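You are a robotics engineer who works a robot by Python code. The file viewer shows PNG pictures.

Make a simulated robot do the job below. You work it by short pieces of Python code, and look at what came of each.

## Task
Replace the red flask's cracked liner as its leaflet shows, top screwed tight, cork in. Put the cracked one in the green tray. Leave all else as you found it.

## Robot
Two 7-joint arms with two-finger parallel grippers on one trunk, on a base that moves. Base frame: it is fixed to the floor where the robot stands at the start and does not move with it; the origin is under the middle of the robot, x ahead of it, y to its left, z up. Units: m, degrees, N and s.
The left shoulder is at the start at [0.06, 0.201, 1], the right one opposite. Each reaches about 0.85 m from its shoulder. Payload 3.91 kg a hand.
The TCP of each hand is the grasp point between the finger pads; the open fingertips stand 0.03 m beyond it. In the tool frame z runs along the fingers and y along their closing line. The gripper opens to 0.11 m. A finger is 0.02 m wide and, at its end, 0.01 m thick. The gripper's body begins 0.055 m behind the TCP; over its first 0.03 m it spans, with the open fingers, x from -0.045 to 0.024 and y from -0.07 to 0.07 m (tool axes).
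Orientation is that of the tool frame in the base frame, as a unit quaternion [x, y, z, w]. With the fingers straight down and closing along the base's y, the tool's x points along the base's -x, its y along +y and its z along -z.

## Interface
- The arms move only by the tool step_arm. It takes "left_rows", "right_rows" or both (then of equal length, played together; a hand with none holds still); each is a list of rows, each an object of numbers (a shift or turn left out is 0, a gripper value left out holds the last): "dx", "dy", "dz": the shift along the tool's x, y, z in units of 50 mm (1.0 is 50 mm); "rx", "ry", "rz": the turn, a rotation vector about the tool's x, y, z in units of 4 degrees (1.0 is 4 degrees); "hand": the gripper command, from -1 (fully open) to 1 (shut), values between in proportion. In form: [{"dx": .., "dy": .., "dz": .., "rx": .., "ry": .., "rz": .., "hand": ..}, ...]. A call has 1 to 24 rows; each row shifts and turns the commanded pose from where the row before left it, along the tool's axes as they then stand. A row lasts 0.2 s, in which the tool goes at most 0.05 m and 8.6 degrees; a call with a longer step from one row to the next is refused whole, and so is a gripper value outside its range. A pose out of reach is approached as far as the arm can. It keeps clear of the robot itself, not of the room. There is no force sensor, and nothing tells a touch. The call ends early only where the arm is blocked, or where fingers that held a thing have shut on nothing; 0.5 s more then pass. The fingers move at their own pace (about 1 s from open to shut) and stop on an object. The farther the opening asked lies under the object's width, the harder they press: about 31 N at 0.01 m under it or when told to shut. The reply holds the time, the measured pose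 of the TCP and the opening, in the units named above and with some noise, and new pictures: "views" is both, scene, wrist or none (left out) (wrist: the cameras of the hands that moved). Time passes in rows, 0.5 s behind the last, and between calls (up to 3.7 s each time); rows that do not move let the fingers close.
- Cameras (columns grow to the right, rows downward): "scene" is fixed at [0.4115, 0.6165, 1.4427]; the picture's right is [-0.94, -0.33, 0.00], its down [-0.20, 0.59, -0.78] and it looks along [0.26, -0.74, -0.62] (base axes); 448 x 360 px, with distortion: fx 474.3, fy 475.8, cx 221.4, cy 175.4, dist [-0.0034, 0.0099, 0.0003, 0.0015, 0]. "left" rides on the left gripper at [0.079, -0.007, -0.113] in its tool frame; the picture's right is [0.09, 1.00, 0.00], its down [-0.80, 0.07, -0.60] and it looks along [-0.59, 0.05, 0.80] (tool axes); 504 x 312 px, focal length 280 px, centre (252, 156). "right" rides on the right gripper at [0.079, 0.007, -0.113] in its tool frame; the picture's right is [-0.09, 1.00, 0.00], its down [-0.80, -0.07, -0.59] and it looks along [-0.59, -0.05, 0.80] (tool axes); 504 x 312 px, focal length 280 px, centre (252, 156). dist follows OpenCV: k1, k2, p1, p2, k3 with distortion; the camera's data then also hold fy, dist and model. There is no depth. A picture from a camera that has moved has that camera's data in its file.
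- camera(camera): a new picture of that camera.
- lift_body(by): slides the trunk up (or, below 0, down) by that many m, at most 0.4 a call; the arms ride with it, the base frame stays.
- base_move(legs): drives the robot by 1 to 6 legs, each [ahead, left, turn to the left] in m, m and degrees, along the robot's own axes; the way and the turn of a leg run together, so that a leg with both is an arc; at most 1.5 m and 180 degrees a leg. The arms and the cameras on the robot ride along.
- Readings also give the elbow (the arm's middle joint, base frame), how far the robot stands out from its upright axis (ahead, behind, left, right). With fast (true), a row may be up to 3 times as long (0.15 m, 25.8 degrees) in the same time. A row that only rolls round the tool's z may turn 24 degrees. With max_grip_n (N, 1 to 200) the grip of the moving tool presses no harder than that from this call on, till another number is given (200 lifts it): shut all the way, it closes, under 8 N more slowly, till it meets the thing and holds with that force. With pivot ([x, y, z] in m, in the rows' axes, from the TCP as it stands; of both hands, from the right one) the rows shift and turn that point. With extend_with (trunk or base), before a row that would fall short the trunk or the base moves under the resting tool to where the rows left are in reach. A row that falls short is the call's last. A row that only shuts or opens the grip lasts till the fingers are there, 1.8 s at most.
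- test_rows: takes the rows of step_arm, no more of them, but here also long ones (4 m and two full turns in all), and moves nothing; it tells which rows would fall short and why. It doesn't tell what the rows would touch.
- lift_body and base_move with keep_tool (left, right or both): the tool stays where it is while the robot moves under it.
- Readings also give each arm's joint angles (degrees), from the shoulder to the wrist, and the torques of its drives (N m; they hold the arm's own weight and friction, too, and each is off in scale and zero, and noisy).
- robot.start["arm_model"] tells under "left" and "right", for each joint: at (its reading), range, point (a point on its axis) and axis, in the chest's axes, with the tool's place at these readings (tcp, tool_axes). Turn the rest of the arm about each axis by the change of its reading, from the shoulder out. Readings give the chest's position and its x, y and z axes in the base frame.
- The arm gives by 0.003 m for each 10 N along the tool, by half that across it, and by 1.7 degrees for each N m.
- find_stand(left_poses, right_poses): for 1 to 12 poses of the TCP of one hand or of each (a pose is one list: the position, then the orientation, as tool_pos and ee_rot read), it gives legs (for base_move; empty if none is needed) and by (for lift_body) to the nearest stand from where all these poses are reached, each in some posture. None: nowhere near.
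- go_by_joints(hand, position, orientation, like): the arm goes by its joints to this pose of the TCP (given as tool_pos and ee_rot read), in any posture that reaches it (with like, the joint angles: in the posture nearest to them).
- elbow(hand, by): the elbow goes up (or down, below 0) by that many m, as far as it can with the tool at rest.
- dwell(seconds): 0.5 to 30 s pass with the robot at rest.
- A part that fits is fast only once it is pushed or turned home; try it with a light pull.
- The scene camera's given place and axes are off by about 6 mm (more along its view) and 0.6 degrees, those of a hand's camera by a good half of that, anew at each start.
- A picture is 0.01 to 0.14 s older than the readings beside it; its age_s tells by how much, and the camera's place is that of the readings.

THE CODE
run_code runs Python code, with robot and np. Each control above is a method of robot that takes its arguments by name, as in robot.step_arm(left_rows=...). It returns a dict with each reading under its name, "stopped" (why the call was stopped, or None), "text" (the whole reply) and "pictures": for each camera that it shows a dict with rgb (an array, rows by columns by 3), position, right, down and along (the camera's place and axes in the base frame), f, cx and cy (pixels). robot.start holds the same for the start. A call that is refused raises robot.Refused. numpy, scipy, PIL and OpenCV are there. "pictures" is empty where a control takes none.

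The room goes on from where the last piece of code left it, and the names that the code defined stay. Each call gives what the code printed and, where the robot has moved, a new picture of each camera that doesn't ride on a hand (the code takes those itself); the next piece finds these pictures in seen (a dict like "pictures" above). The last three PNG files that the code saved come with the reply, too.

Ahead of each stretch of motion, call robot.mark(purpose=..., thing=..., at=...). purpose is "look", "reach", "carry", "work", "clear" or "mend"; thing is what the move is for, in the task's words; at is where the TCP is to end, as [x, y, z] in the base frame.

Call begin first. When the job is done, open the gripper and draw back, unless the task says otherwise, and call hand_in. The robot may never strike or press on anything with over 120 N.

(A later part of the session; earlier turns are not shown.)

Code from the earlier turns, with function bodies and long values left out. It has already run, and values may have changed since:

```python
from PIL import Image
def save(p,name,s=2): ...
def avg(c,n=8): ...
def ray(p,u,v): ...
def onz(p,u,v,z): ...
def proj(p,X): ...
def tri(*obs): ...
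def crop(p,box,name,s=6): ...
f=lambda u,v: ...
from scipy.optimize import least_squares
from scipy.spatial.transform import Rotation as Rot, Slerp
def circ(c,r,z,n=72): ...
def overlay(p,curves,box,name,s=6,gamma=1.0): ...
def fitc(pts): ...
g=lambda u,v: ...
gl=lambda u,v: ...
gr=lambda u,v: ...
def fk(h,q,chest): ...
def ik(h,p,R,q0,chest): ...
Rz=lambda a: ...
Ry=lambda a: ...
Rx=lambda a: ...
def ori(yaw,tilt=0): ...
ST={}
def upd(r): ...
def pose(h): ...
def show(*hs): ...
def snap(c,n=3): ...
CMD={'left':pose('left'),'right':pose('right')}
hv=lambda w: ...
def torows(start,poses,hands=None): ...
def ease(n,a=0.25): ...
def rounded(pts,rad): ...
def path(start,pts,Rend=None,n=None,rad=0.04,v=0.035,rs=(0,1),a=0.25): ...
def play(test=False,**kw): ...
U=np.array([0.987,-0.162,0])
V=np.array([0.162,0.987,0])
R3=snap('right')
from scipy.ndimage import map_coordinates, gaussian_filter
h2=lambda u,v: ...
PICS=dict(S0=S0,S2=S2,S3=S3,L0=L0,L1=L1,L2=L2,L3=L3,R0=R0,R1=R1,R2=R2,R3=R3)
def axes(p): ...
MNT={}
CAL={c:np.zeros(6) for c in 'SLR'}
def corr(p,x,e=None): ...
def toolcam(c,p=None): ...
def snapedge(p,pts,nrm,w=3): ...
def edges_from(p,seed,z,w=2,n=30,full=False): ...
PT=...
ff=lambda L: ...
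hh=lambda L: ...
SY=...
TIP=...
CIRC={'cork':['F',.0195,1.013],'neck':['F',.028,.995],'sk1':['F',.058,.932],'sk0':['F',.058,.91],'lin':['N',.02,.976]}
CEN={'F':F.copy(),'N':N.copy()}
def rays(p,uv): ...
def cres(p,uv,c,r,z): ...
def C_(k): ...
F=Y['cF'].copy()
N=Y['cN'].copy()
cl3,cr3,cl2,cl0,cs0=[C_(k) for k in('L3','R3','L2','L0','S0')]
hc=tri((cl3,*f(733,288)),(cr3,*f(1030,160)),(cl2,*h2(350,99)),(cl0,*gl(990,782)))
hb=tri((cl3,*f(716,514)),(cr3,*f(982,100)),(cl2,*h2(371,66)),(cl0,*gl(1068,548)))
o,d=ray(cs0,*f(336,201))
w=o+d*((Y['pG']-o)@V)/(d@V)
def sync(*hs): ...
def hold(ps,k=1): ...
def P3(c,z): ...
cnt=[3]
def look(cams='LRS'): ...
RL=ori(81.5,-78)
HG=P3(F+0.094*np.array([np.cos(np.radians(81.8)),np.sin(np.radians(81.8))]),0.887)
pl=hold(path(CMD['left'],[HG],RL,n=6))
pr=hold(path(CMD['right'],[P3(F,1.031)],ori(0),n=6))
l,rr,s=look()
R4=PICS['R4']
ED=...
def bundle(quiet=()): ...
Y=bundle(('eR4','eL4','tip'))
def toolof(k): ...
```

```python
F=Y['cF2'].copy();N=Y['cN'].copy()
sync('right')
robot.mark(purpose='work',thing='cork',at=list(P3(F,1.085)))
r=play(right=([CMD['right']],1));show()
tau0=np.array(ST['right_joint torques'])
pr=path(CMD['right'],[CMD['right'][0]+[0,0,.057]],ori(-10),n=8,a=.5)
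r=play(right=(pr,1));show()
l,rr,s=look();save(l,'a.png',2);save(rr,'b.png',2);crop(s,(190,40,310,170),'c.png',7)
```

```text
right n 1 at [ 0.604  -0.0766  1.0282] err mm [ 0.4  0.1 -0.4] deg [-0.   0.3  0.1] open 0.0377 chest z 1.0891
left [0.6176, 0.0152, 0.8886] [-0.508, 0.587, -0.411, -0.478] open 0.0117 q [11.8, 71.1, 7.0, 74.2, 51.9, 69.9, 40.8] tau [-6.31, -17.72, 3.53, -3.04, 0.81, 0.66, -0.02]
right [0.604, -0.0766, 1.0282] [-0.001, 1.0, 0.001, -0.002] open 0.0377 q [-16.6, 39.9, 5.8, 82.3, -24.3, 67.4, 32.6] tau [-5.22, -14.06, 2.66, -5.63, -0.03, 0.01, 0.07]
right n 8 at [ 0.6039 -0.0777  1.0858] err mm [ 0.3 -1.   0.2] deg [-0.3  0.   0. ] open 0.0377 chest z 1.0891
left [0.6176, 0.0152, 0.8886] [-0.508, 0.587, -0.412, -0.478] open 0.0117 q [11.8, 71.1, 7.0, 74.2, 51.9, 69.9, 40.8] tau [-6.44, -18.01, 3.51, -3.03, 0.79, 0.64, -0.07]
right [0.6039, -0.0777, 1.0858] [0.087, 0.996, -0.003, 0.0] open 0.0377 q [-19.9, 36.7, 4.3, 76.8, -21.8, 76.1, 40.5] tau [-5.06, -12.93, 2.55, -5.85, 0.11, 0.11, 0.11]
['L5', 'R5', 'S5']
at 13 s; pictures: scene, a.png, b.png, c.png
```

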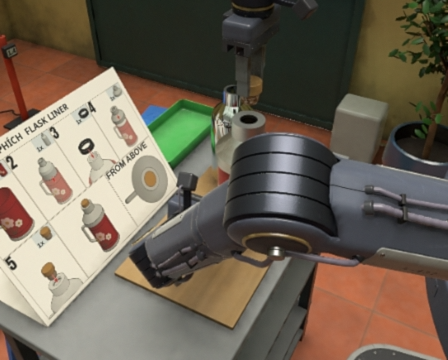

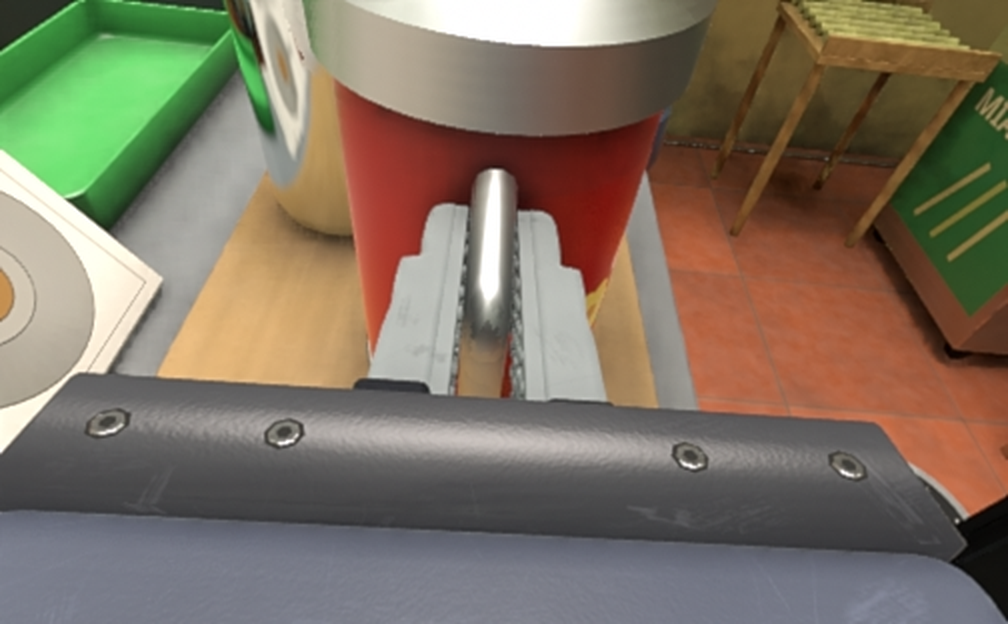

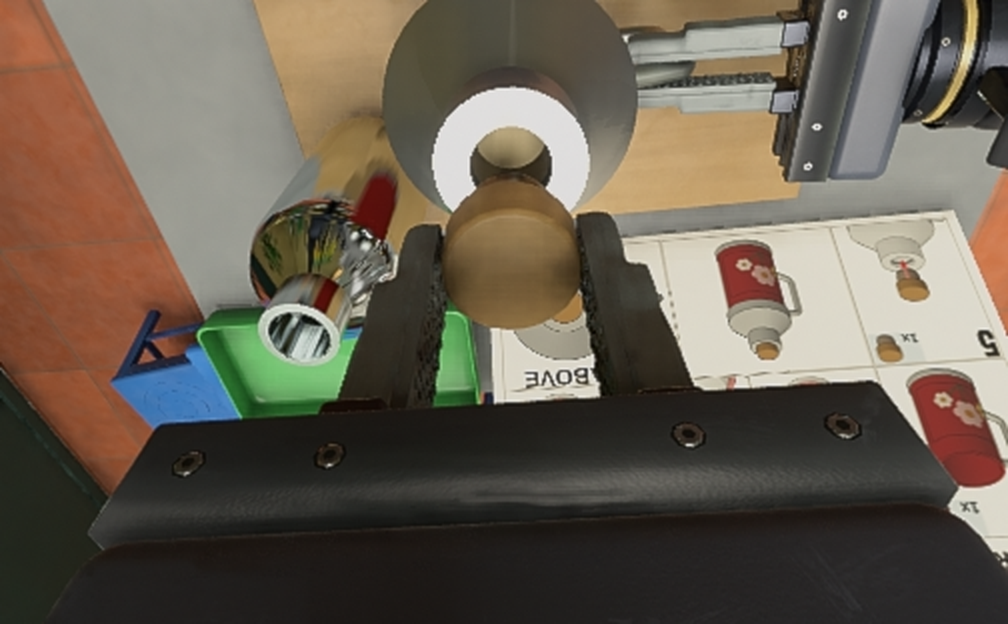

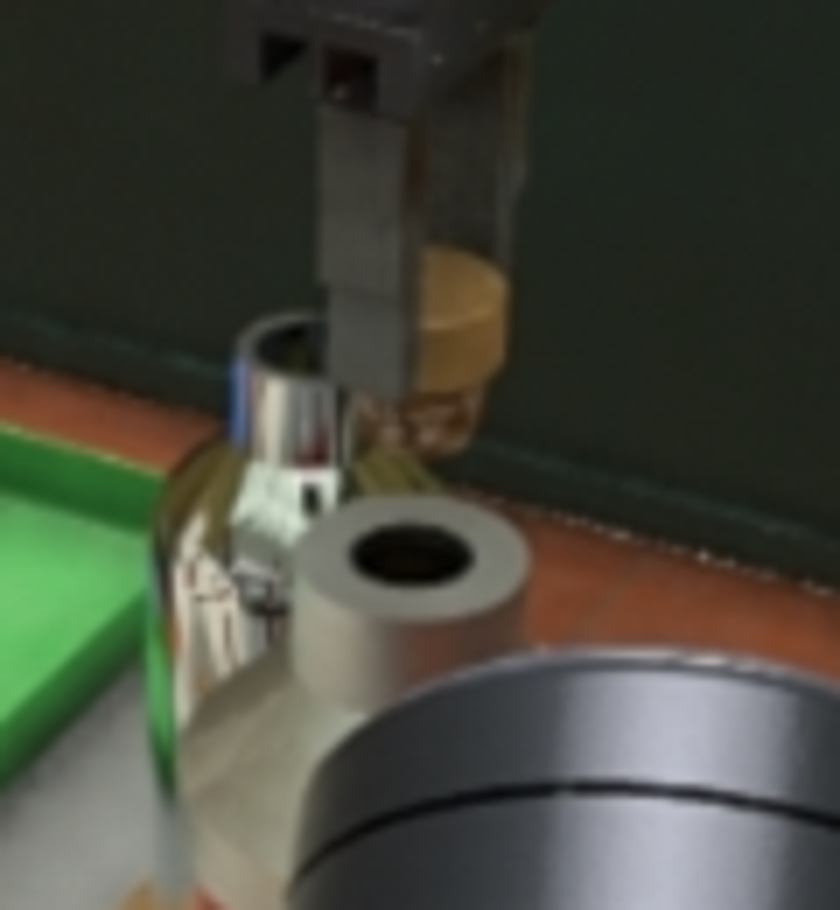

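```python
p,_=pose('right');zt=1.0146+p[2]-1.0286
cur=[circ(p,.0196,zt),circ(p,.0196,zt-.016),circ(p,.014,zt-.038),circ(F,.03,.9975),circ(F,.0155,.9975)]
overlay(s,cur,(220,60,280,140),'a.png',12,.7);overlay(rr,cur,(200,20,310,170),'b.png',6,.7)
crop(rr,(400,120,504,260),'c.png',7)
print(tri((C_('R0'),*f(347,178)),(C_('S0'),*f(1046,472))))
# table right edge seen from two places -> height
for z in(.738,.742,.746):
    print(z,[round(onz(C_(k),*q,z)@V,4) for k,q in[('R0',f(347,178)),('R0',f(389,410)),('R2',h2(241,5)),('R2',h2(279,240)),('R3',f(60,3)),('R3',f(205,410)),('R4',h2(25,110)),('R5',h2(195,295)),('R5',h2(38,5))]])
```

```text
(array([ 0.42690568, -0.38778645,  0.73985902]), [0.0001, 0.0001])
0.738 [np.float64(-0.3144), np.float64(-0.3186), np.float64(-0.3146), np.float64(-0.3183), np.float64(-0.316), np.float64(-0.3201), np.float64(-0.3166), np.float64(-0.3172), np.float64(-0.3214)]
0.742 [np.float64(-0.3126), np.float64(-0.3167), np.float64(-0.313), np.float64(-0.3167), np.float64(-0.3131), np.float64(-0.3172), np.float64(-0.3134), np.float64(-0.3142), np.float64(-0.3184)]
0.746 [np.float64(-0.3108), np.float64(-0.3148), np.float64(-0.3114), np.float64(-0.3151), np.float64(-0.3103), np.float64(-0.3143), np.float64(-0.3101), np.float64(-0.3113), np.float64(-0.3154)]
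at 13 s; pictures: a.png, b.png, c.png
```

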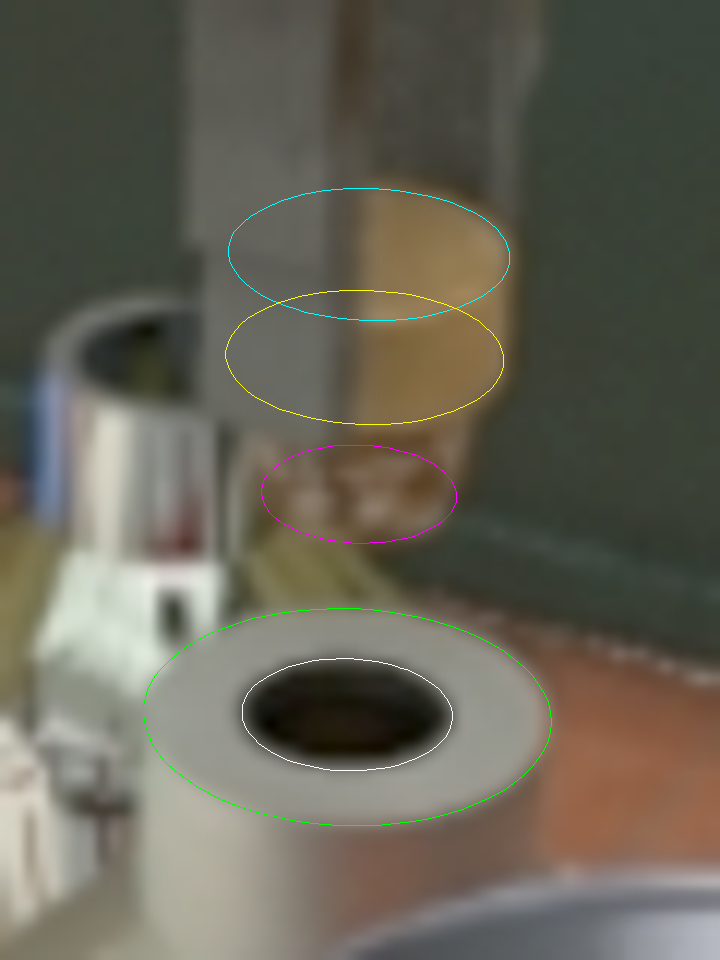

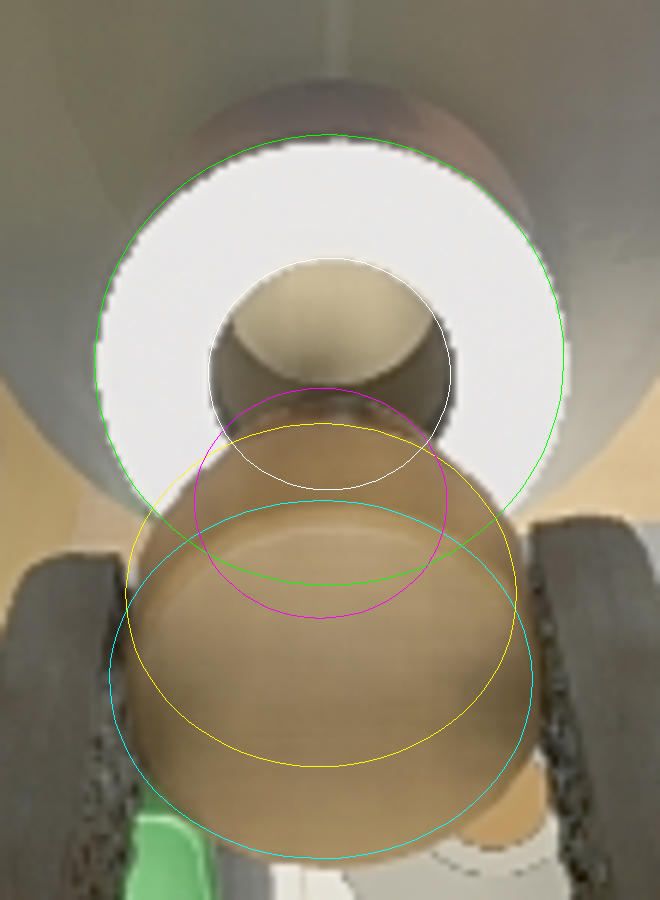

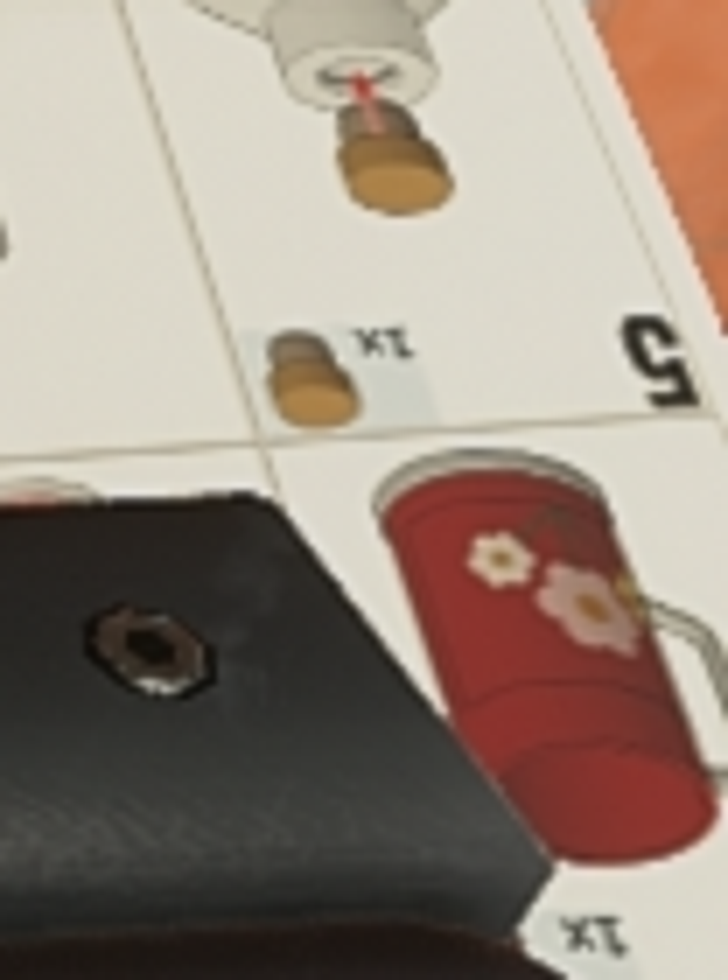

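```python
uv=lambda u,v:(u*U+v*V)[:2]
CK=uv(.535,-.205)
pr=path(CMD['right'],[P3(CK,1.07),P3(CK,.80)],ori(-10),rad=.12,v=.045,a=.3)
pr+= [(P3(CK,.7965),ori(-10)),(P3(CK,.7945),ori(-10))]
print(len(pr),play(test=True,right=(pr,1))['text'])
robot.mark(purpose='carry',thing='cork',at=list(P3(CK,.7935)))
r=play(right=(pr,1));show('right')
rr,s=look('RS');save(rr,'b.png',2)
```

```text
17 every row is in reach
right n 17 at [ 0.4949 -0.2912  0.7967] err mm [ 0.1 -2.2  2.2] deg [-0.2  0.   0. ] open 0.0377 chest z 1.0888
right [0.4949, -0.2912, 0.7967] [0.087, 0.996, -0.002, 0.0] open 0.0377 q [8.5, 46.3, -12.2, 112.0, -33.6, 19.5, 25.0] tau [-4.79, -13.12, 1.32, -1.91, 0.05, 0.02, 0.06]
['R6', 'S6']
at 16 s; pictures: scene, b.png
```

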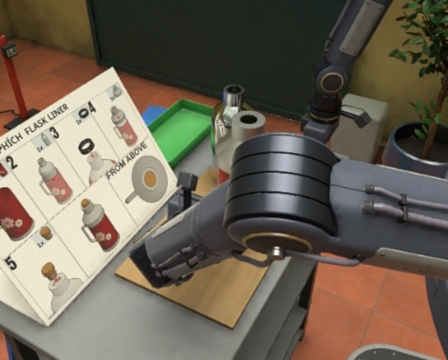

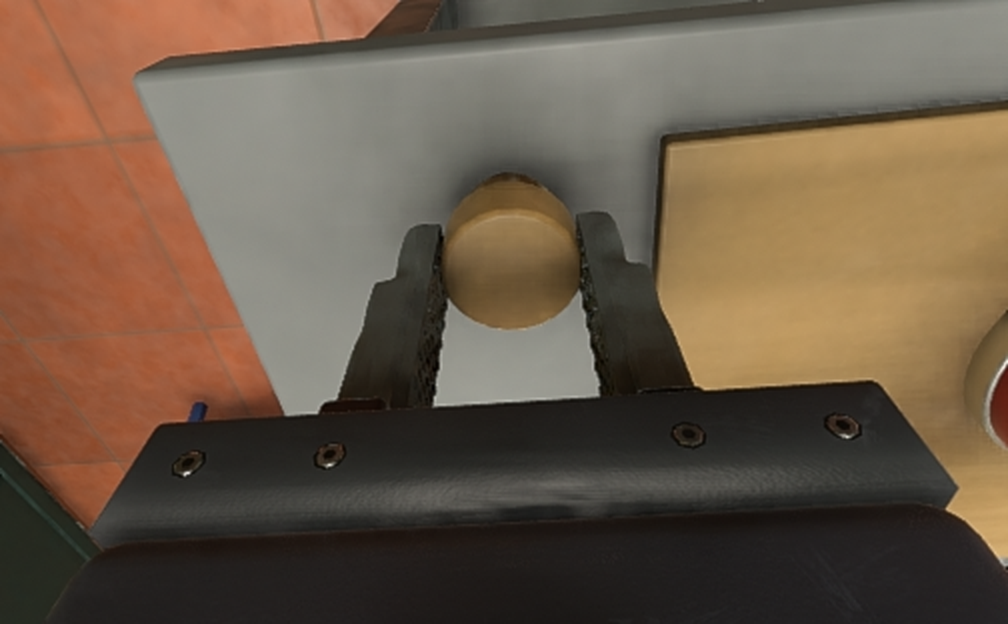

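```python
PT['B'].append(('R6',h2(666,141)));PT['D'].append(('R6',h2(134,78)))
Y=bundle(('pB','pD','pA','pC'))
def dforce(h,t0,t1=None):
    q=np.array(ST[h+'_joint angles']);ch=np.array(ST['chest position']);p,R,_=fk(h,q,ch);J=np.zeros((6,7))
    for i in range(7):
        q2=q.copy();q2[i]+=.01;p2,R2_,_=fk(h,q2,ch);J[:,i]=np.r_[p2-p,Rot.from_matrix(R2_@R.T).as_rotvec()]/np.radians(.01)
    dt=np.array(ST[h+'_joint torques'] if t1 is None else t1)-t0
    W=1/np.array([.25,.35,.15,.25,.07,.07,.04]);A=np.vstack([J.T*W[:,None],np.diag([1/30]*3+[1/1.]*3)])
    return (-np.linalg.lstsq(A,np.r_[dt*W,np.zeros(6)],rcond=None)[0]).round(2)
tq=lambda h='right':np.array(ST[h+'_joint torques'])
def rel(d,n=1,hand=None,h='right',**kw):
    p,R=CMD[h];return play(**{h:([(p+np.array(d)*(i+1)/n,R) for i in range(n)],hand)},**kw)
t0=tq();rel([0,0,-.0035],2);print(dforce('right',t0))
```

```text
R3 cork 30 0.65
S2 cork 30 0.62
L2 sk0 30 0.7
R2 sk0 30 0.82
S0 lin 15 0.73
R4 neck 29 0.66
calS [-0.0027 -0.0021 -0.0018 -0.0031  0.0002  0.0008] [0.0024 0.0025 0.0032 0.0028 0.0026 0.0023]
calL [ 0.0048 -0.      0.0032  0.0052  0.0025  0.0024] [0.0003 0.0006 0.0011 0.0025 0.0019 0.0014]
calR [-0.0034 -0.0023 -0.0066 -0.0071  0.0038 -0.0014] [0.0003 0.0006 0.0011 0.0021 0.0019 0.0015]
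pA [0.5479 0.1734 0.7472] [0.001  0.0011 0.0015]
pB [ 0.4834 -0.2397  0.7462] [0.001  0.0007 0.0018]
pC [0.7921 0.1371 0.7499] [0.0016 0.0011 0.0019]
pD [ 0.4273 -0.3892  0.7378] [0.0011 0.0022 0.0032]
cF [ 0.6039 -0.0768] [0.0007 0.0005]
cN [ 0.6748 -0.21  ] [0.0012 0.0012]
cF2 [ 0.604  -0.0766] [0.0007 0.0006]
rcork [0.0196 1.0146] [0.0001 0.0009]
rneck [0.0301 0.9975] [0.0001 0.0009]
rsk1 [0.0599 0.9354] [0.0002 0.0008]
rsk0 [0.0604 0.9137] [0.0003 0.0008]
rlin [0.0212 0.9747] [0.0002 0.0015]
right n 2 at [ 0.4949 -0.2894  0.7925] err mm [ 0.1 -0.4  1.5] deg [-0.2  0.1  0. ] open 0.0377 chest z 1.0888
[-0.6   0.8   1.04 -0.71 -0.28 -0.05]
at 17 s; pictures: scene
```

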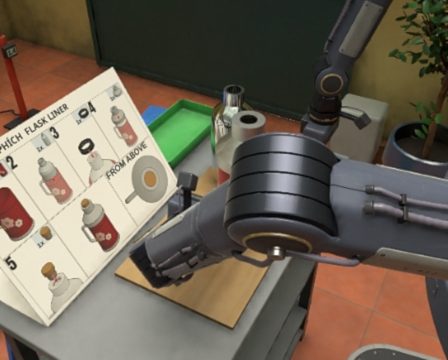

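```python
t1=tq();rel([0,0,-.0025],1);print(dforce('right',(t0+t1)/2));print(t0,t1,tq())
```

```text
right n 1 at [ 0.4949 -0.2895  0.7924] err mm [ 0.1 -0.5  3.9] deg [-0.1  0.   0.1] open 0.0377 chest z 1.0889
[-0.75  0.16  8.54  0.12  0.11  0.02]
[ -4.79 -13.12   1.32  -1.91   0.05   0.02   0.06] [ -4.14 -12.77   1.61  -1.78   0.14   0.04   0.02] [ -3.56 -10.44   1.01  -1.62   0.04  -0.18   0.06]
at 18 s; pictures: scene
```

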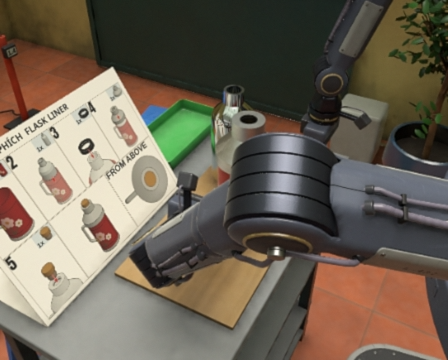

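```python
CKpose=pose('right');CKcmd=CMD['right']
robot.mark(purpose='clear',thing='cork',at=list(P3(CK,.85)))
play(right=([(CMD['right'][0]+[0,0,.0015],CMD['right'][1])]*3,hv(.07)))
rr,=look('R');save(rr,'a.png',1)
robot.mark(purpose='reach',thing="flask's top",at=list(P3(F,1.002)))
pr=path(CMD['right'],[P3(CK,1.075),P3(F,1.075),P3(F,1.002)],ori(-120),rad=.08,v=.045,rs=(.1,.9),a=.15)
print(len(pr),play(test=True,right=(pr,hv(.085)))['text'])
r=play(right=(pr,hv(.085)));show('right')
l,rr,s=look();save(rr,'b.png',2);crop(s,(190,40,310,170),'c.png',6)
```

```text
right n 3 at [ 0.4963 -0.2896  0.7919] err mm [ 1.5 -0.6  1.9] deg [-0.1  0.1  0.1] open 0.07 chest z 1.0886
['R7']
19 every row is in reach
right n 19 at [ 0.6047 -0.0763  1.0015] err mm [ 0.7  0.3 -0.5] deg [-0.5  0.1  0. ] open 0.0851 chest z 1.0892
right [0.6047, -0.0763, 1.0015] [0.866, 0.5, -0.003, 0.003] open 0.0851 q [-29.9, 43.0, -16.3, 84.0, -9.7, 60.7, 142.5] tau [-5.58, -13.3, 1.24, -5.26, 0.07, -0.08, 0.13]
['L8', 'R8', 'S8']
at 23 s; pictures: scene, a.png, b.png, c.png
```

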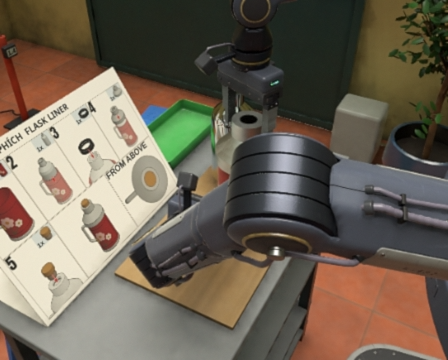

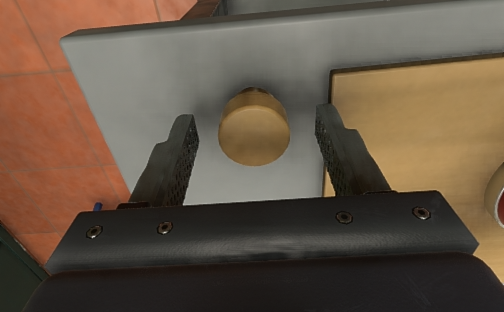

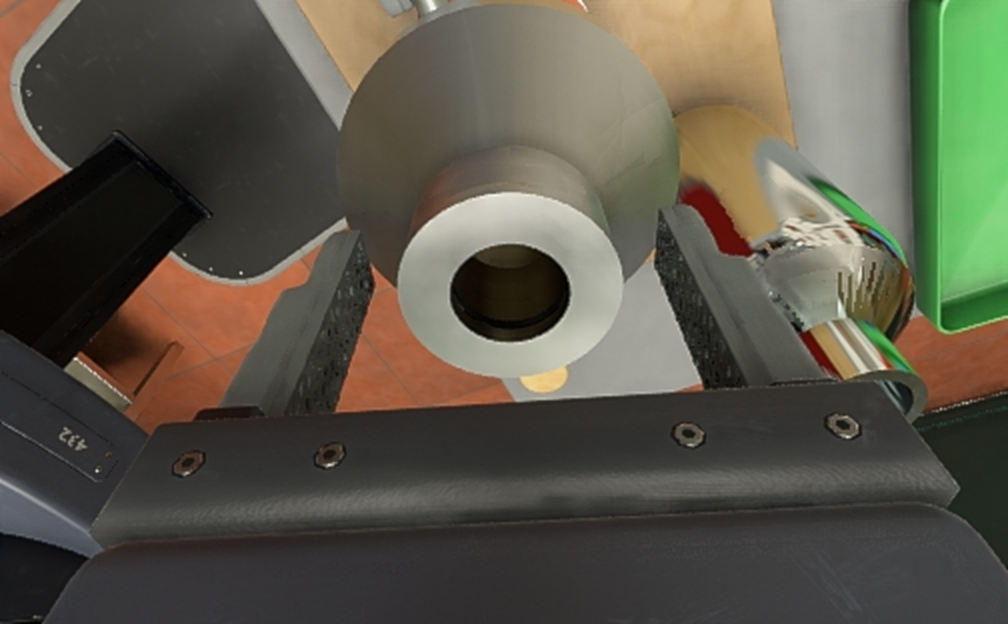

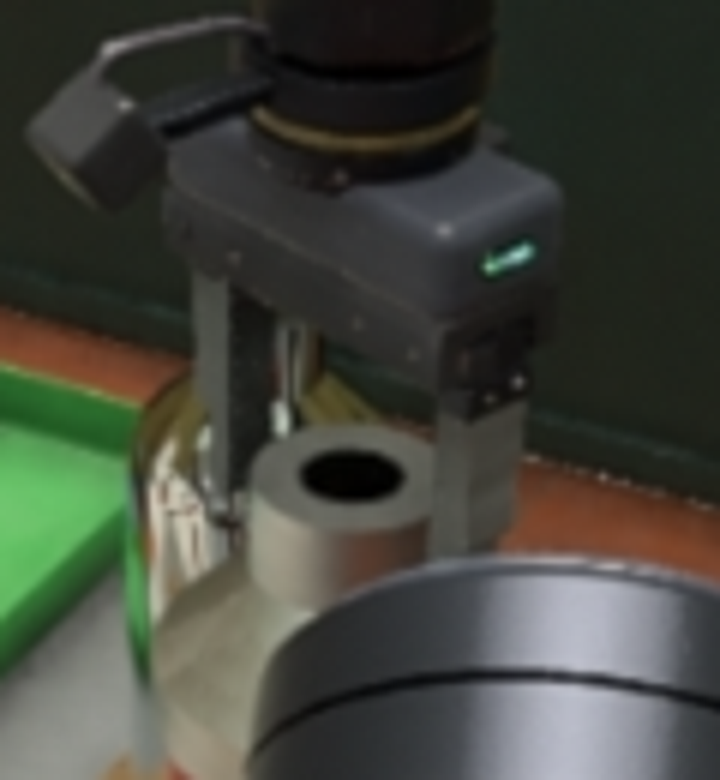

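```python
def neckedges(p,z=.9975): return edges_from(p,hh([(398,285),(510,192),(623,290),(510,377)]),z,full=True,n=40,w=3)
ED+=[('R8','neck@F2',neckedges(rr)),
('R8','hole@F2',edges_from(rr,hh([(451,292),(510,244),(571,292),(510,342)]),.9975,full=True)),
('R8','sk1@F2',edges_from(rr,hh([(345,215),(338,150),(365,70),(395,42)]),.935,n=15)),
('R8','sk1@F2',edges_from(rr,hh([(610,35),(650,75),(672,115),(680,170)]),.935,n=15))]
CIRC['hole']=['F2',.0157,.9975]
Y=bundle(('eR8','tip'))
def incam(k,uv_,r):
    # circle of known radius, axis along the tool's z: centre in the tool frame
    tc=corr(toolcam(k[0]),CAL[k[0]]);o=least_squares(lambda a:cres(tc,uv_,a[:2],r,a[2]),[0,0,.01],loss='soft_l1',x_scale=.001);return o.x.round(4),np.std(o.fun).round(2)
print(incam('R8',ED[-4][2],Y['rneck'][0]))
```

```text
R3 cork 30 0.66
S2 cork 30 0.62
L2 sk0 30 0.7
R2 sk0 30 0.82
S0 lin 15 0.73
R4 neck 29 0.67
calS [-0.0023 -0.0022 -0.002  -0.0031  0.0002  0.0011] [0.0024 0.0025 0.0032 0.0028 0.0026 0.0022]
calL [ 0.0048 -0.0001  0.0028  0.0053  0.0028  0.003 ] [0.0003 0.0006 0.001  0.0025 0.0019 0.0014]
calR [-0.0033 -0.0026 -0.0073 -0.0081  0.0031 -0.0016] [0.0003 0.0006 0.0011 0.002  0.0018 0.0015]
eR8 [ 0.0011 -0.0005  0.0006 -0.0011  0.0012  0.0005] [0.0007 0.0006 0.0005 0.0018 0.0017 0.002 ]
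cF [ 0.6034 -0.0767] [0.0005 0.0005]
cN [ 0.6743 -0.2097] [0.0012 0.0012]
cF2 [ 0.6033 -0.0763] [0.0005 0.0005]
rcork [0.0196 1.015 ] [0.0001 0.0008]
rneck [0.03   0.9978] [0.0001 0.0008]
rsk1 [0.0599 0.9358] [0.0002 0.0007]
rsk0 [0.0604 0.914 ] [0.0003 0.0008]
rlin [0.0212 0.975 ] [0.0002 0.0015]
rhole [0.016  0.9978] [0.0001 0.0008]
tip [0.009  0.0011 0.0289] [0.0006 0.0004 0.001 ]
(array([-0.0013, -0.0006,  0.0049]), np.float64(0.2))
at 23 s; pictures: none, as the robot has not moved
```

```python
SK0=edges_from(C_('L8'),hh([(345,87),(400,116),(470,132),(550,135),(620,127),(660,114)]),.914)
def skirt(l,z0):
    t=np.radians(np.linspace(45,120,30));P_=lambda t:proj(l,np.stack([F[0]+.0604*np.cos(t),F[1]+.0604*np.sin(t),0*t+z0],1))
    a=P_(t);tg=P_(t+.001)-a;tg/=np.linalg.norm(tg,axis=1)[:,None];e=snapedge(l,a,tg[:,::-1]*[1,-1],9)
    o=least_squares(lambda z:cres(l,e,F,.0604,z[0]),[z0],loss='soft_l1',x_scale=.001);return round(o.x[0],4),len(e),np.std(o.fun).round(2)
F=Y['cF2'].copy();N=Y['cN'].copy()
print('tight',skirt(C_('L8'),.914))
robot.mark(purpose='work',thing="flask's top",at=list(P3(F,1.003)))
p,R=CMD['right'];p=p+R@[-.001,-.0005,0];R=Rx(.3)@R
play(right=([(p,R)]*2,[hv(.085),1]));show();tg0=tq();tl0=tq('left')
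l,rr=look('LR');print(skirt(l,.914),incam('R',neckedges(rr),.03))
def turn(angs,pitch=0,hand=1,**kw):
    p,R=CMD['right'];ps=[]
    for a in np.cumsum(angs): ps.append((p+[0,0,pitch*a/360],R@Rz(-a)))
    return play(right=(ps,hand),**kw)
turn([4,6,8,12,15,20,25-5,5],pitch=.003);show();print(dforce('right',tg0),dforce('left',tl0))
l,rr,s=look();print(skirt(l,.915),incam('R',neckedges(rr),.03));save(l,'a.png',2);save(rr,'b.png',2)
```

```text
tight (np.float64(0.9144), 30, np.float64(0.27))
right n 2 at [ 0.6042 -0.0765  1.0019] err mm [ 1.2  0.7 -0.1] deg [-0.4  0.1  0. ] open 0.0582 chest z 1.0892
left [0.6176, 0.0151, 0.8886] [-0.508, 0.586, -0.412, -0.477] open 0.0117 q [11.8, 71.1, 7.0, 74.3, 51.9, 69.8, 40.7] tau [-5.83, -17.49, 3.43, -3.49, 0.86, 0.72, -0.02]
right [0.6042, -0.0765, 1.0019] [0.866, 0.5, -0.001, 0.0] open 0.0582 q [-29.8, 42.8, -16.1, 84.1, -9.5, 60.7, 142.2] tau [-5.08, -14.35, 1.23, -5.46, 0.08, -0.13, 0.05]
['L9', 'R9']
(np.float64(0.9146), 30, np.float64(0.24)) (array([-0.001,  0.   ,  0.005]), np.float64(0.36))
right n 8 at [ 0.6054 -0.0767  1.004 ] err mm [2.4 0.5 1.2] deg [-0.6 -0.2  0.1] open 0.0571 chest z 1.0887
left [0.6174, 0.015, 0.8886] [-0.508, 0.586, -0.411, -0.48] open 0.0117 q [11.8, 71.0, 7.0, 74.3, 51.9, 69.9, 40.9] tau [-5.75, -17.72, 3.23, -4.15, 0.96, 0.38, -0.05]
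right [0.6054, -0.0767, 1.004] [0.258, 0.966, -0.002, 0.002] open 0.0571 q [-16.7, 41.7, 4.2, 84.2, -24.6, 63.4, 62.7] tau [-5.87, -14.03, 4.05, -4.24, 0.65, 0.75, -0.02]
[ 4.75 -3.6  -2.72  0.49 -0.19 -0.1 ] [-1.99  0.12  0.63 -0.06  0.02  0.1 ]
['L10', 'R10', 'S10']
(np.float64(0.9148), 30, np.float64(0.34)) (array([-0.0004, -0.0002,  0.0058]), np.float64(1.23))
at 26 s; pictures: scene, a.png, b.png
```

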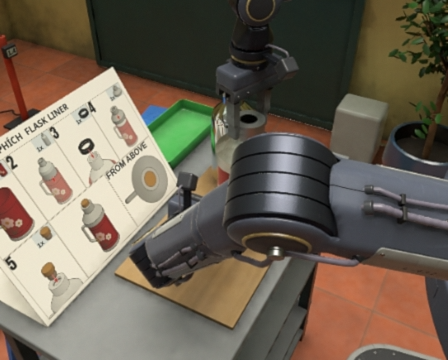

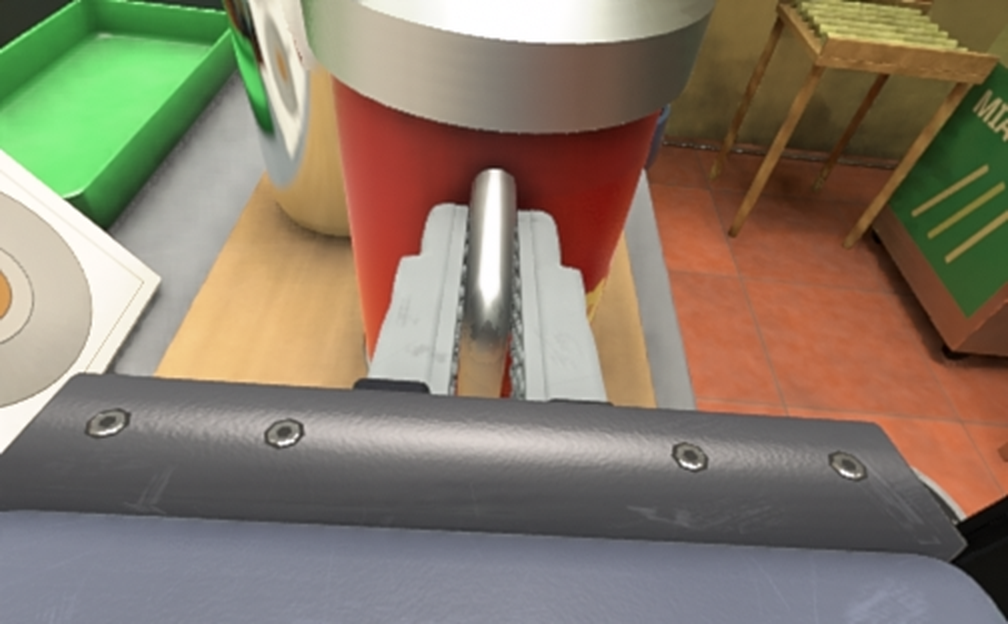

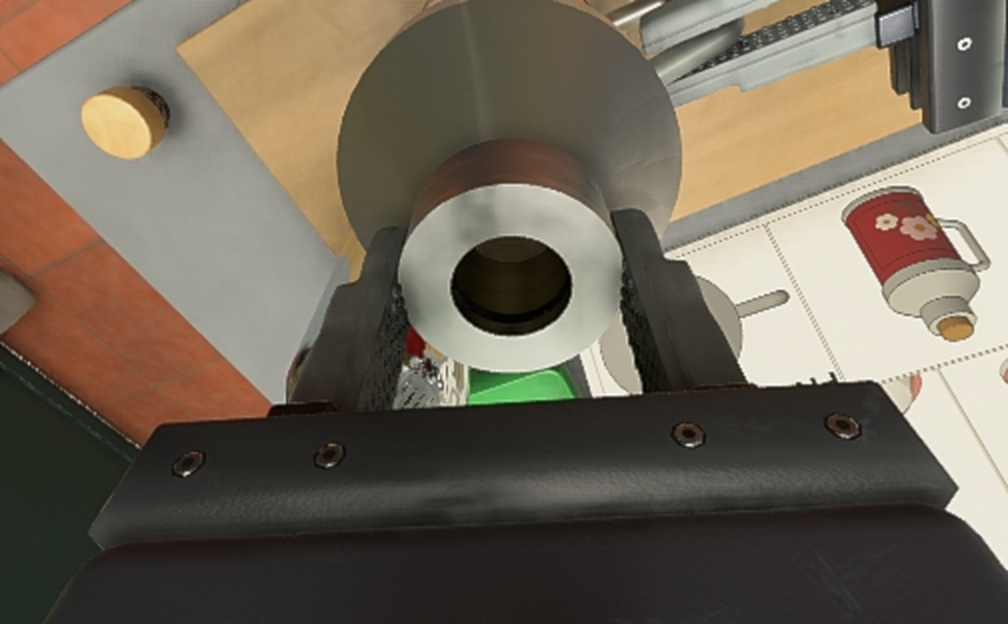

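```python
def enh(p,box,s=5,g=6):
    a=p['rgb'].astype(float).mean(2);b=np.clip(128+g*(gaussian_filter(a,.5)-gaussian_filter(a,3)),0,255).astype(np.uint8);im=Image.fromarray(b).crop(box);return im.resize((im.width*s,im.height*s),Image.BICUBIC)
def side(ims,name):
    W=sum(i.width for i in ims);o=Image.new('RGB',(W,max(i.height for i in ims)));x=0
    for i in ims:o.paste(i,(x,0));x+=i.width
    o.save(name)
side([enh(PICS[k],(165,0,345,130),4,14) for k in('R9','R10')],'a.png')
def skrow(k,cols=(225,275),rows=(25,76)):
    a=PICS[k]['rgb'].astype(float)[rows[0]:rows[1],cols[0]:cols[1],1];o=[]
    for c in a.T:
        gd=-np.gradient(gaussian_filter(c,.8));i=int(np.clip(gd.argmax(),2,len(c)-3));w=gd[i-2:i+3].clip(0);o.append(rows[0]+(w*np.arange(i-2,i+3)).sum()/w.sum())
    return round(float(np.mean(o)),2)
print([(k,skrow(k)) for k in('L4','L5','L8','L9','L10')])
print(proj(C_('L9'),[P3(F+.06*V[:2],z) for z in(.914,.915,.924)]))
```

```text
[('L4', 66.06), ('L5', 66.09), ('L8', 66.15), ('L9', 66.13), ('L10', 64.86)]
[[249.37779872  67.05385845]
 [249.53921306  65.22919723]
 [251.07367807  47.88328583]]
at 26 s; pictures: a.png
```

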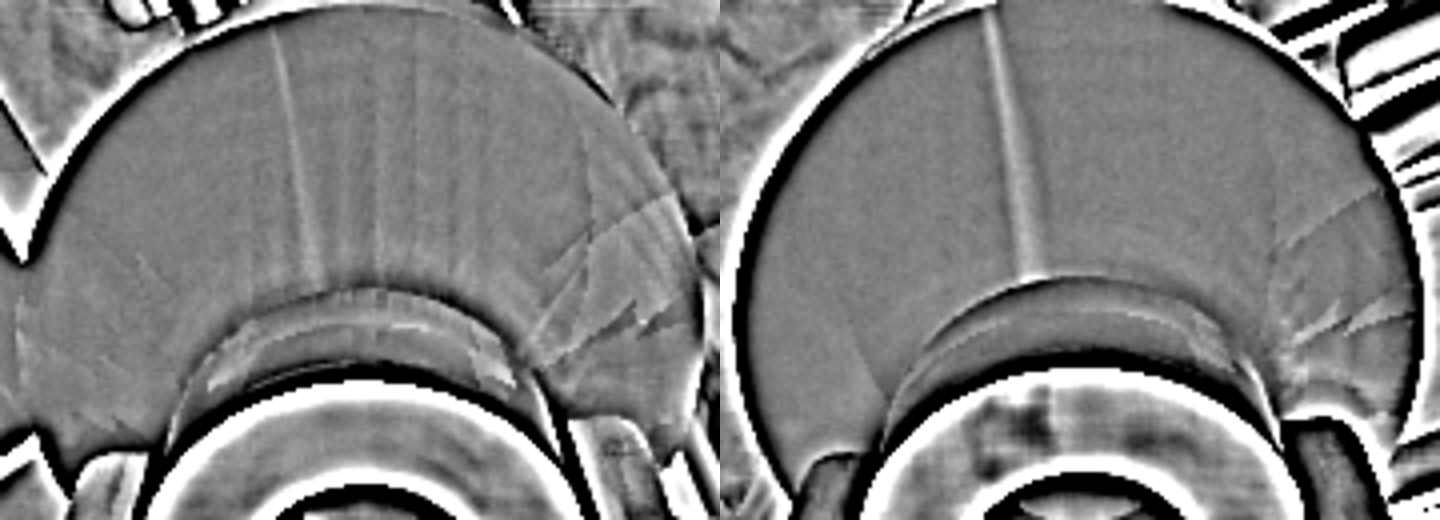

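```python
p,R=CMD['right']
turn([12,22,24,24,24,24,24,24,22,15],pitch=.003);show();print(dforce('right',tg0),dforce('left',tl0))
l,rr,s=look();print(skirt(l,.917),skrow('L11'),incam('R',neckedges(rr),.03));save(l,'a.png',2);save(rr,'b.png',2)
```

```text
right n 10 at [ 0.6023 -0.0776  1.0044] err mm [-0.7 -0.4 -0.1] deg [-0.3 -0.   0. ] open 0.0571 chest z 1.0905
left [0.6174, 0.0148, 0.8886] [-0.51, 0.584, -0.412, -0.479] open 0.0117 q [11.9, 71.1, 7.0, 74.4, 52.1, 69.7, 40.8] tau [-5.46, -16.95, 2.41, -2.84, 0.14, 0.46, -0.22]
right [0.6023, -0.0776, 1.0044] [0.999, 0.044, 0.0, 0.0] open 0.0571 q [8.4, 50.0, 45.8, 84.3, -52.8, 77.0, -134.5] tau [-5.35, -15.48, 5.31, -4.01, -0.19, -0.06, 0.0]
[12.76  2.24 -6.69 -0.48  2.68 -0.09] [ 2.71 -0.99  1.29 -0.33  0.29 -0.17]
['L11', 'R11', 'S11']
(np.float64(0.9169), 30, np.float64(0.75)) 61.58 (array([-0.0001, -0.0002,  0.0056]), np.float64(0.7))
at 29 s; pictures: scene, a.png, b.png
```

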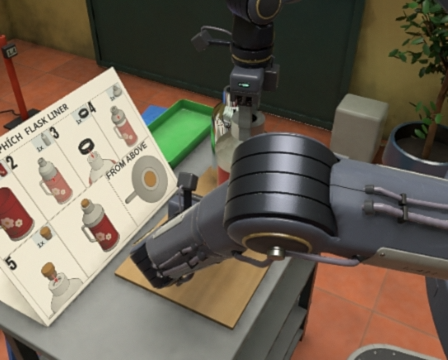

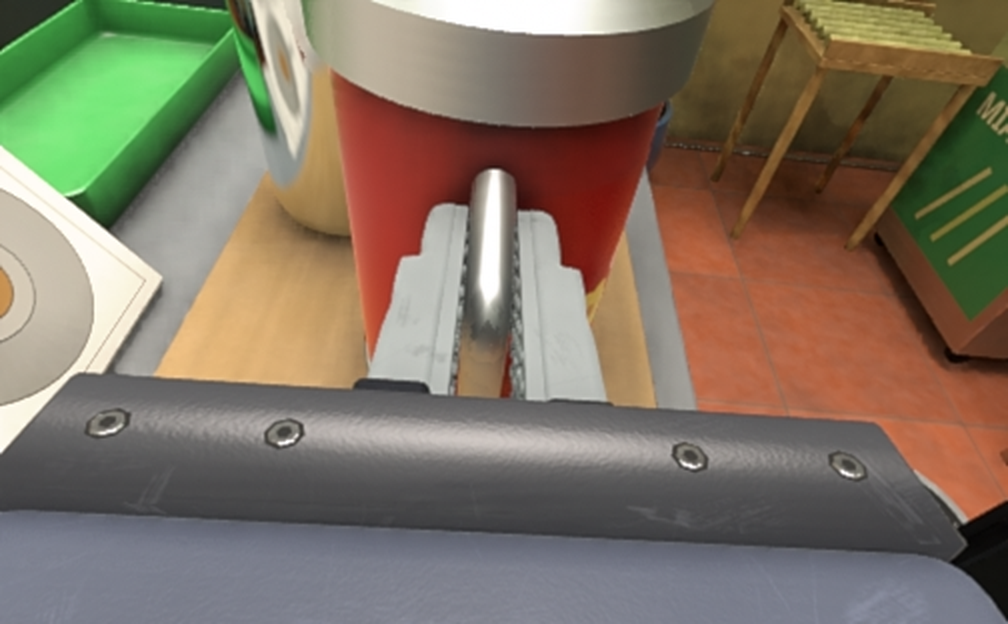

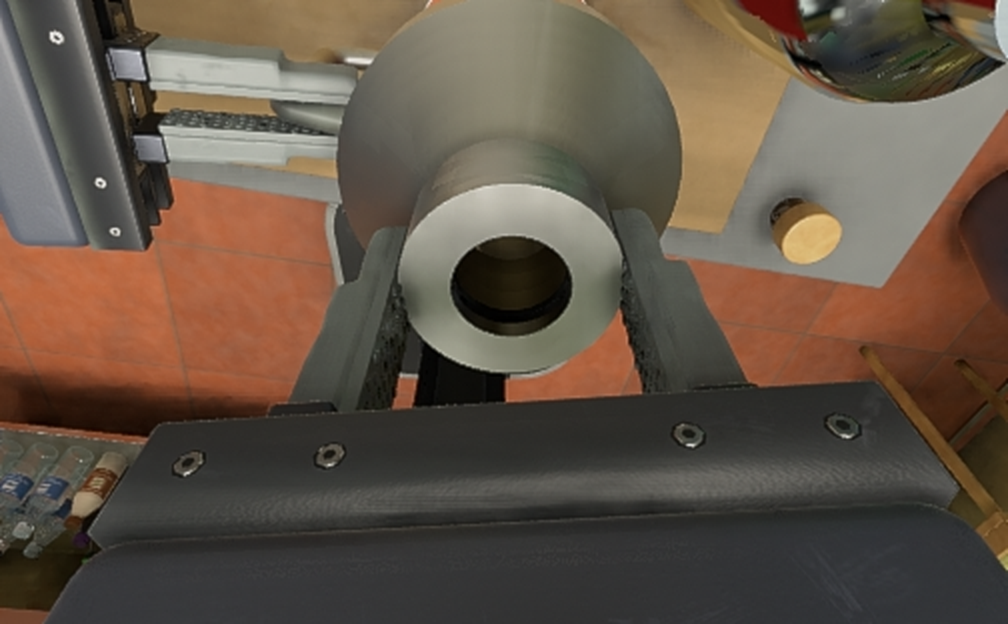

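```python
t0=tq();tl=tq('left');rel([0,0,.003],2);show();print(dforce('right',t0),dforce('left',tl))
l,rr=look('LR');print(skirt(l,.918),skrow('L12'),incam('R',neckedges(rr),.03));save(l,'a.png',2)
```

```text
right n 2 at [ 0.6025 -0.0776  1.0045] err mm [-0.5 -0.4 -3. ] deg [-0.3  0.1 -0.1] open 0.0571 chest z 1.0903
left [0.6175, 0.0148, 0.8886] [-0.51, 0.584, -0.412, -0.479] open 0.0117 q [11.9, 71.0, 7.0, 74.5, 52.1, 69.7, 40.8] tau [-5.44, -17.17, 2.0, -2.79, 0.04, 0.31, -0.15]
right [0.6025, -0.0776, 1.0045] [0.999, 0.043, -0.001, 0.0] open 0.0571 q [8.4, 49.9, 45.7, 84.3, -52.7, 77.0, -134.5] tau [-6.3, -19.33, 6.53, -5.49, -0.16, 0.54, 0.11]
[ 0.2   1.14 -8.85  0.26 -0.34  0.12] [ 0.54 -0.4  -0.33 -0.28 -0.01 -0.12]
['L12', 'R12']
(np.float64(0.9169), 30, np.float64(1.25)) 61.54 (array([-0.0002, -0.0002,  0.0057]), np.float64(0.72))
at 29 s; pictures: scene, a.png
```

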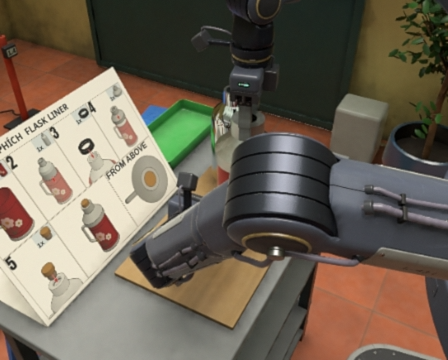

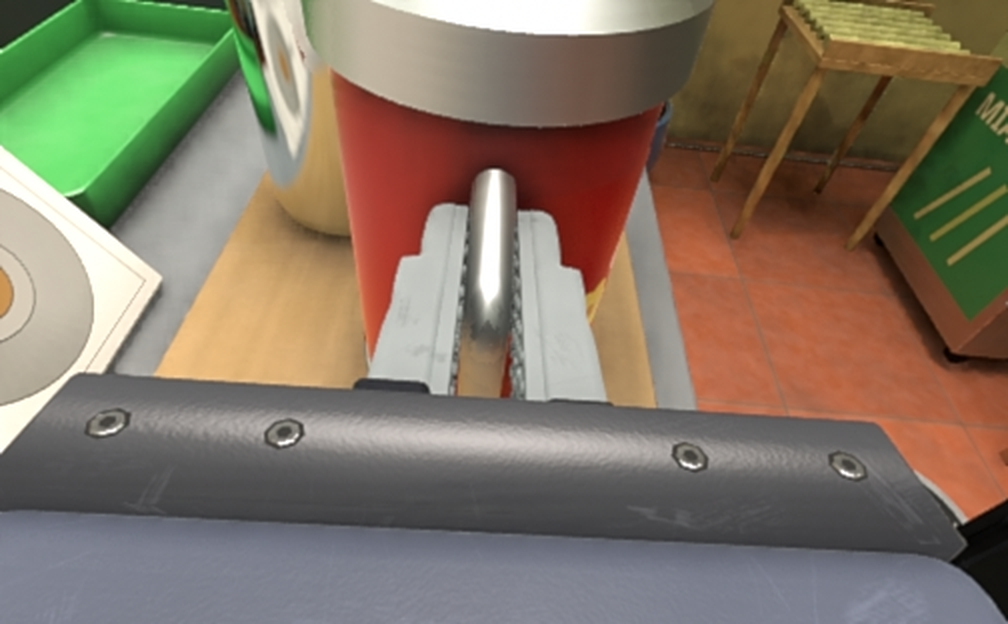

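```python
def rewind(total,dz=0):
    p,R=CMD['right'];p=p+[0,0,dz];n=int(np.ceil((abs(total)-24)/23.9));angs=np.sign(total)*np.array([12]+[(abs(total)-24)/n]*n+[12])
    ps=[(p,R)]*3+[(p,R@Rz(-a)) for a in np.cumsum(angs)]
    return play(right=(ps,hv(.076)))
rewind(-300,-.003);show('right')
l,rr=look('LR');print(skrow('L13'),incam('R',neckedges(rr),.03))
```

```text
right n 17 at [ 0.6034 -0.0763  1.0058] err mm [0.4 0.9 1.3] deg [-0.1  0.4 -0.2] open 0.0761 chest z 1.0905
right [0.6034, -0.0763, 1.0058] [0.844, 0.536, -0.002, -0.003] open 0.0761 q [-28.8, 42.4, -14.7, 83.8, -10.3, 61.3, 138.0] tau [-5.36, -13.97, 1.26, -5.09, 0.13, -0.08, 0.06]
['L13', 'R13']
61.62 (array([-0.0006,  0.0004,  0.0059]), np.float64(0.6))
at 33 s; pictures: scene
```

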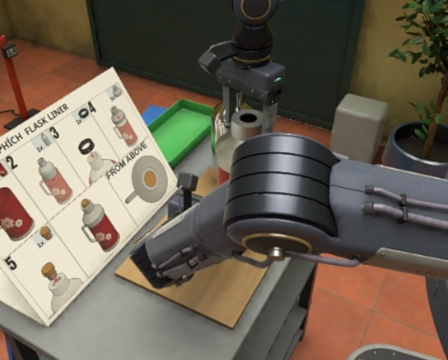

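```python
play(right=([CMD['right']],1));tg0=tq();z0=ST['right_tool_pos'][2]
turn([10,20,24,24,24,24,24,20,10],pitch=.003+.002*2);show()
l,rr=look('LR');print(skrow('L14'),incam('R',neckedges(rr),.03),ST['right_tool_pos'][2]-z0);save(l,'a.png',2)
```

```text
right n 1 at [ 0.6036 -0.0765  1.0058] err mm [0.6 0.7 1.3] deg [-0.1  0.3 -0.2] open 0.057 chest z 1.0906
right n 9 at [ 0.604  -0.0772  1.0071] err mm [ 1.   0.  -0.9] deg [-0.5 -0.3 -0.1] open 0.057 chest z 1.0891
left [0.6162, 0.0145, 0.8884] [-0.509, 0.585, -0.411, -0.479] open 0.0117 q [11.8, 70.9, 7.0, 74.6, 52.0, 69.7, 40.8] tau [-4.98, -17.16, 1.88, -3.12, 0.23, 0.08, -0.19]
right [0.604, -0.0772, 1.0071] [-0.537, 0.844, -0.003, 0.001] open 0.057 q [-3.8, 43.5, 24.9, 84.3, -38.5, 68.9, -22.7] tau [-5.04, -17.53, 4.91, -5.83, 0.0, 0.46, 0.01]
['L14', 'R14']
58.67 (array([-0.0004, -0.0002,  0.0057]), np.float64(1.05)) 0.0013000000000000789
at 36 s; pictures: scene, a.png
```

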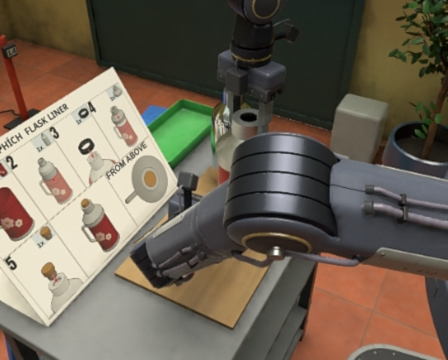

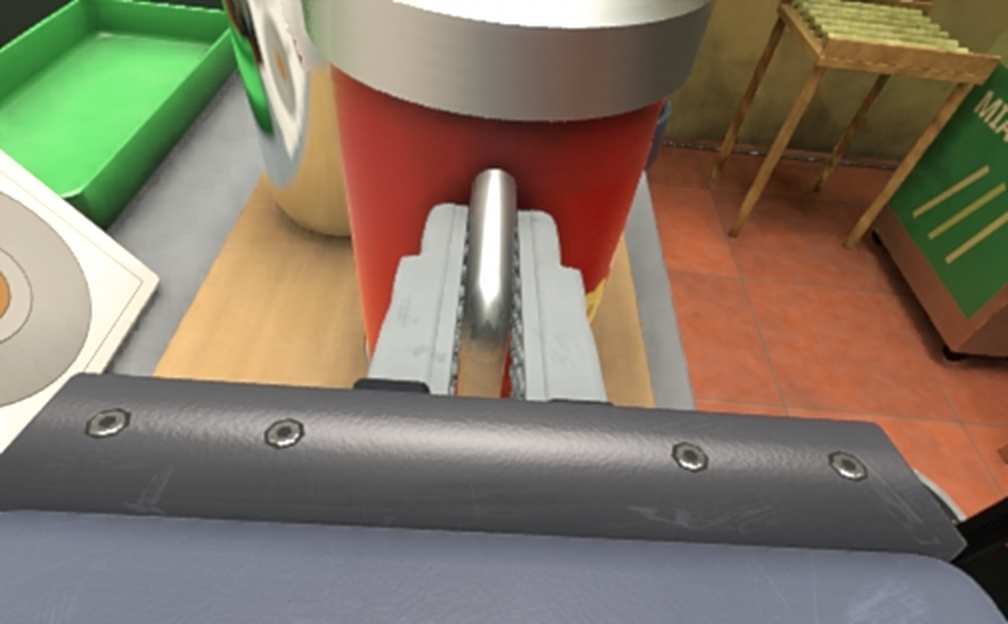

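```python
turn([10,20,24,24,24,22,11],pitch=.003);show()
l,rr=look('LR');print(skrow('L15'),incam('R',neckedges(rr),.03),ST['right_tool_pos'][2]-z0);save(l,'a.png',2)
```

```text
right n 7 at [ 0.6038 -0.0774  1.0084] err mm [ 0.8 -0.2 -0.8] deg [-0.1  0.2 -0.1] open 0.057 chest z 1.0894
left [0.6165, 0.0145, 0.8882] [-0.51, 0.584, -0.412, -0.479] open 0.0117 q [11.9, 71.1, 7.0, 74.5, 52.1, 69.7, 40.7] tau [-5.07, -16.91, 2.11, -3.06, 0.18, 0.16, -0.16]
right [0.6038, -0.0774, 1.0084] [0.985, 0.173, -0.001, -0.002] open 0.057 q [9.6, 50.8, 48.5, 83.9, -54.1, 78.6, -148.8] tau [-6.82, -18.02, 6.75, -5.11, -0.2, 0.34, 0.03]
['L15', 'R15']
56.54 (array([-0.0006, -0.0002,  0.006 ]), np.float64(0.7)) 0.0025999999999999357
at 38 s; pictures: scene, a.png
```

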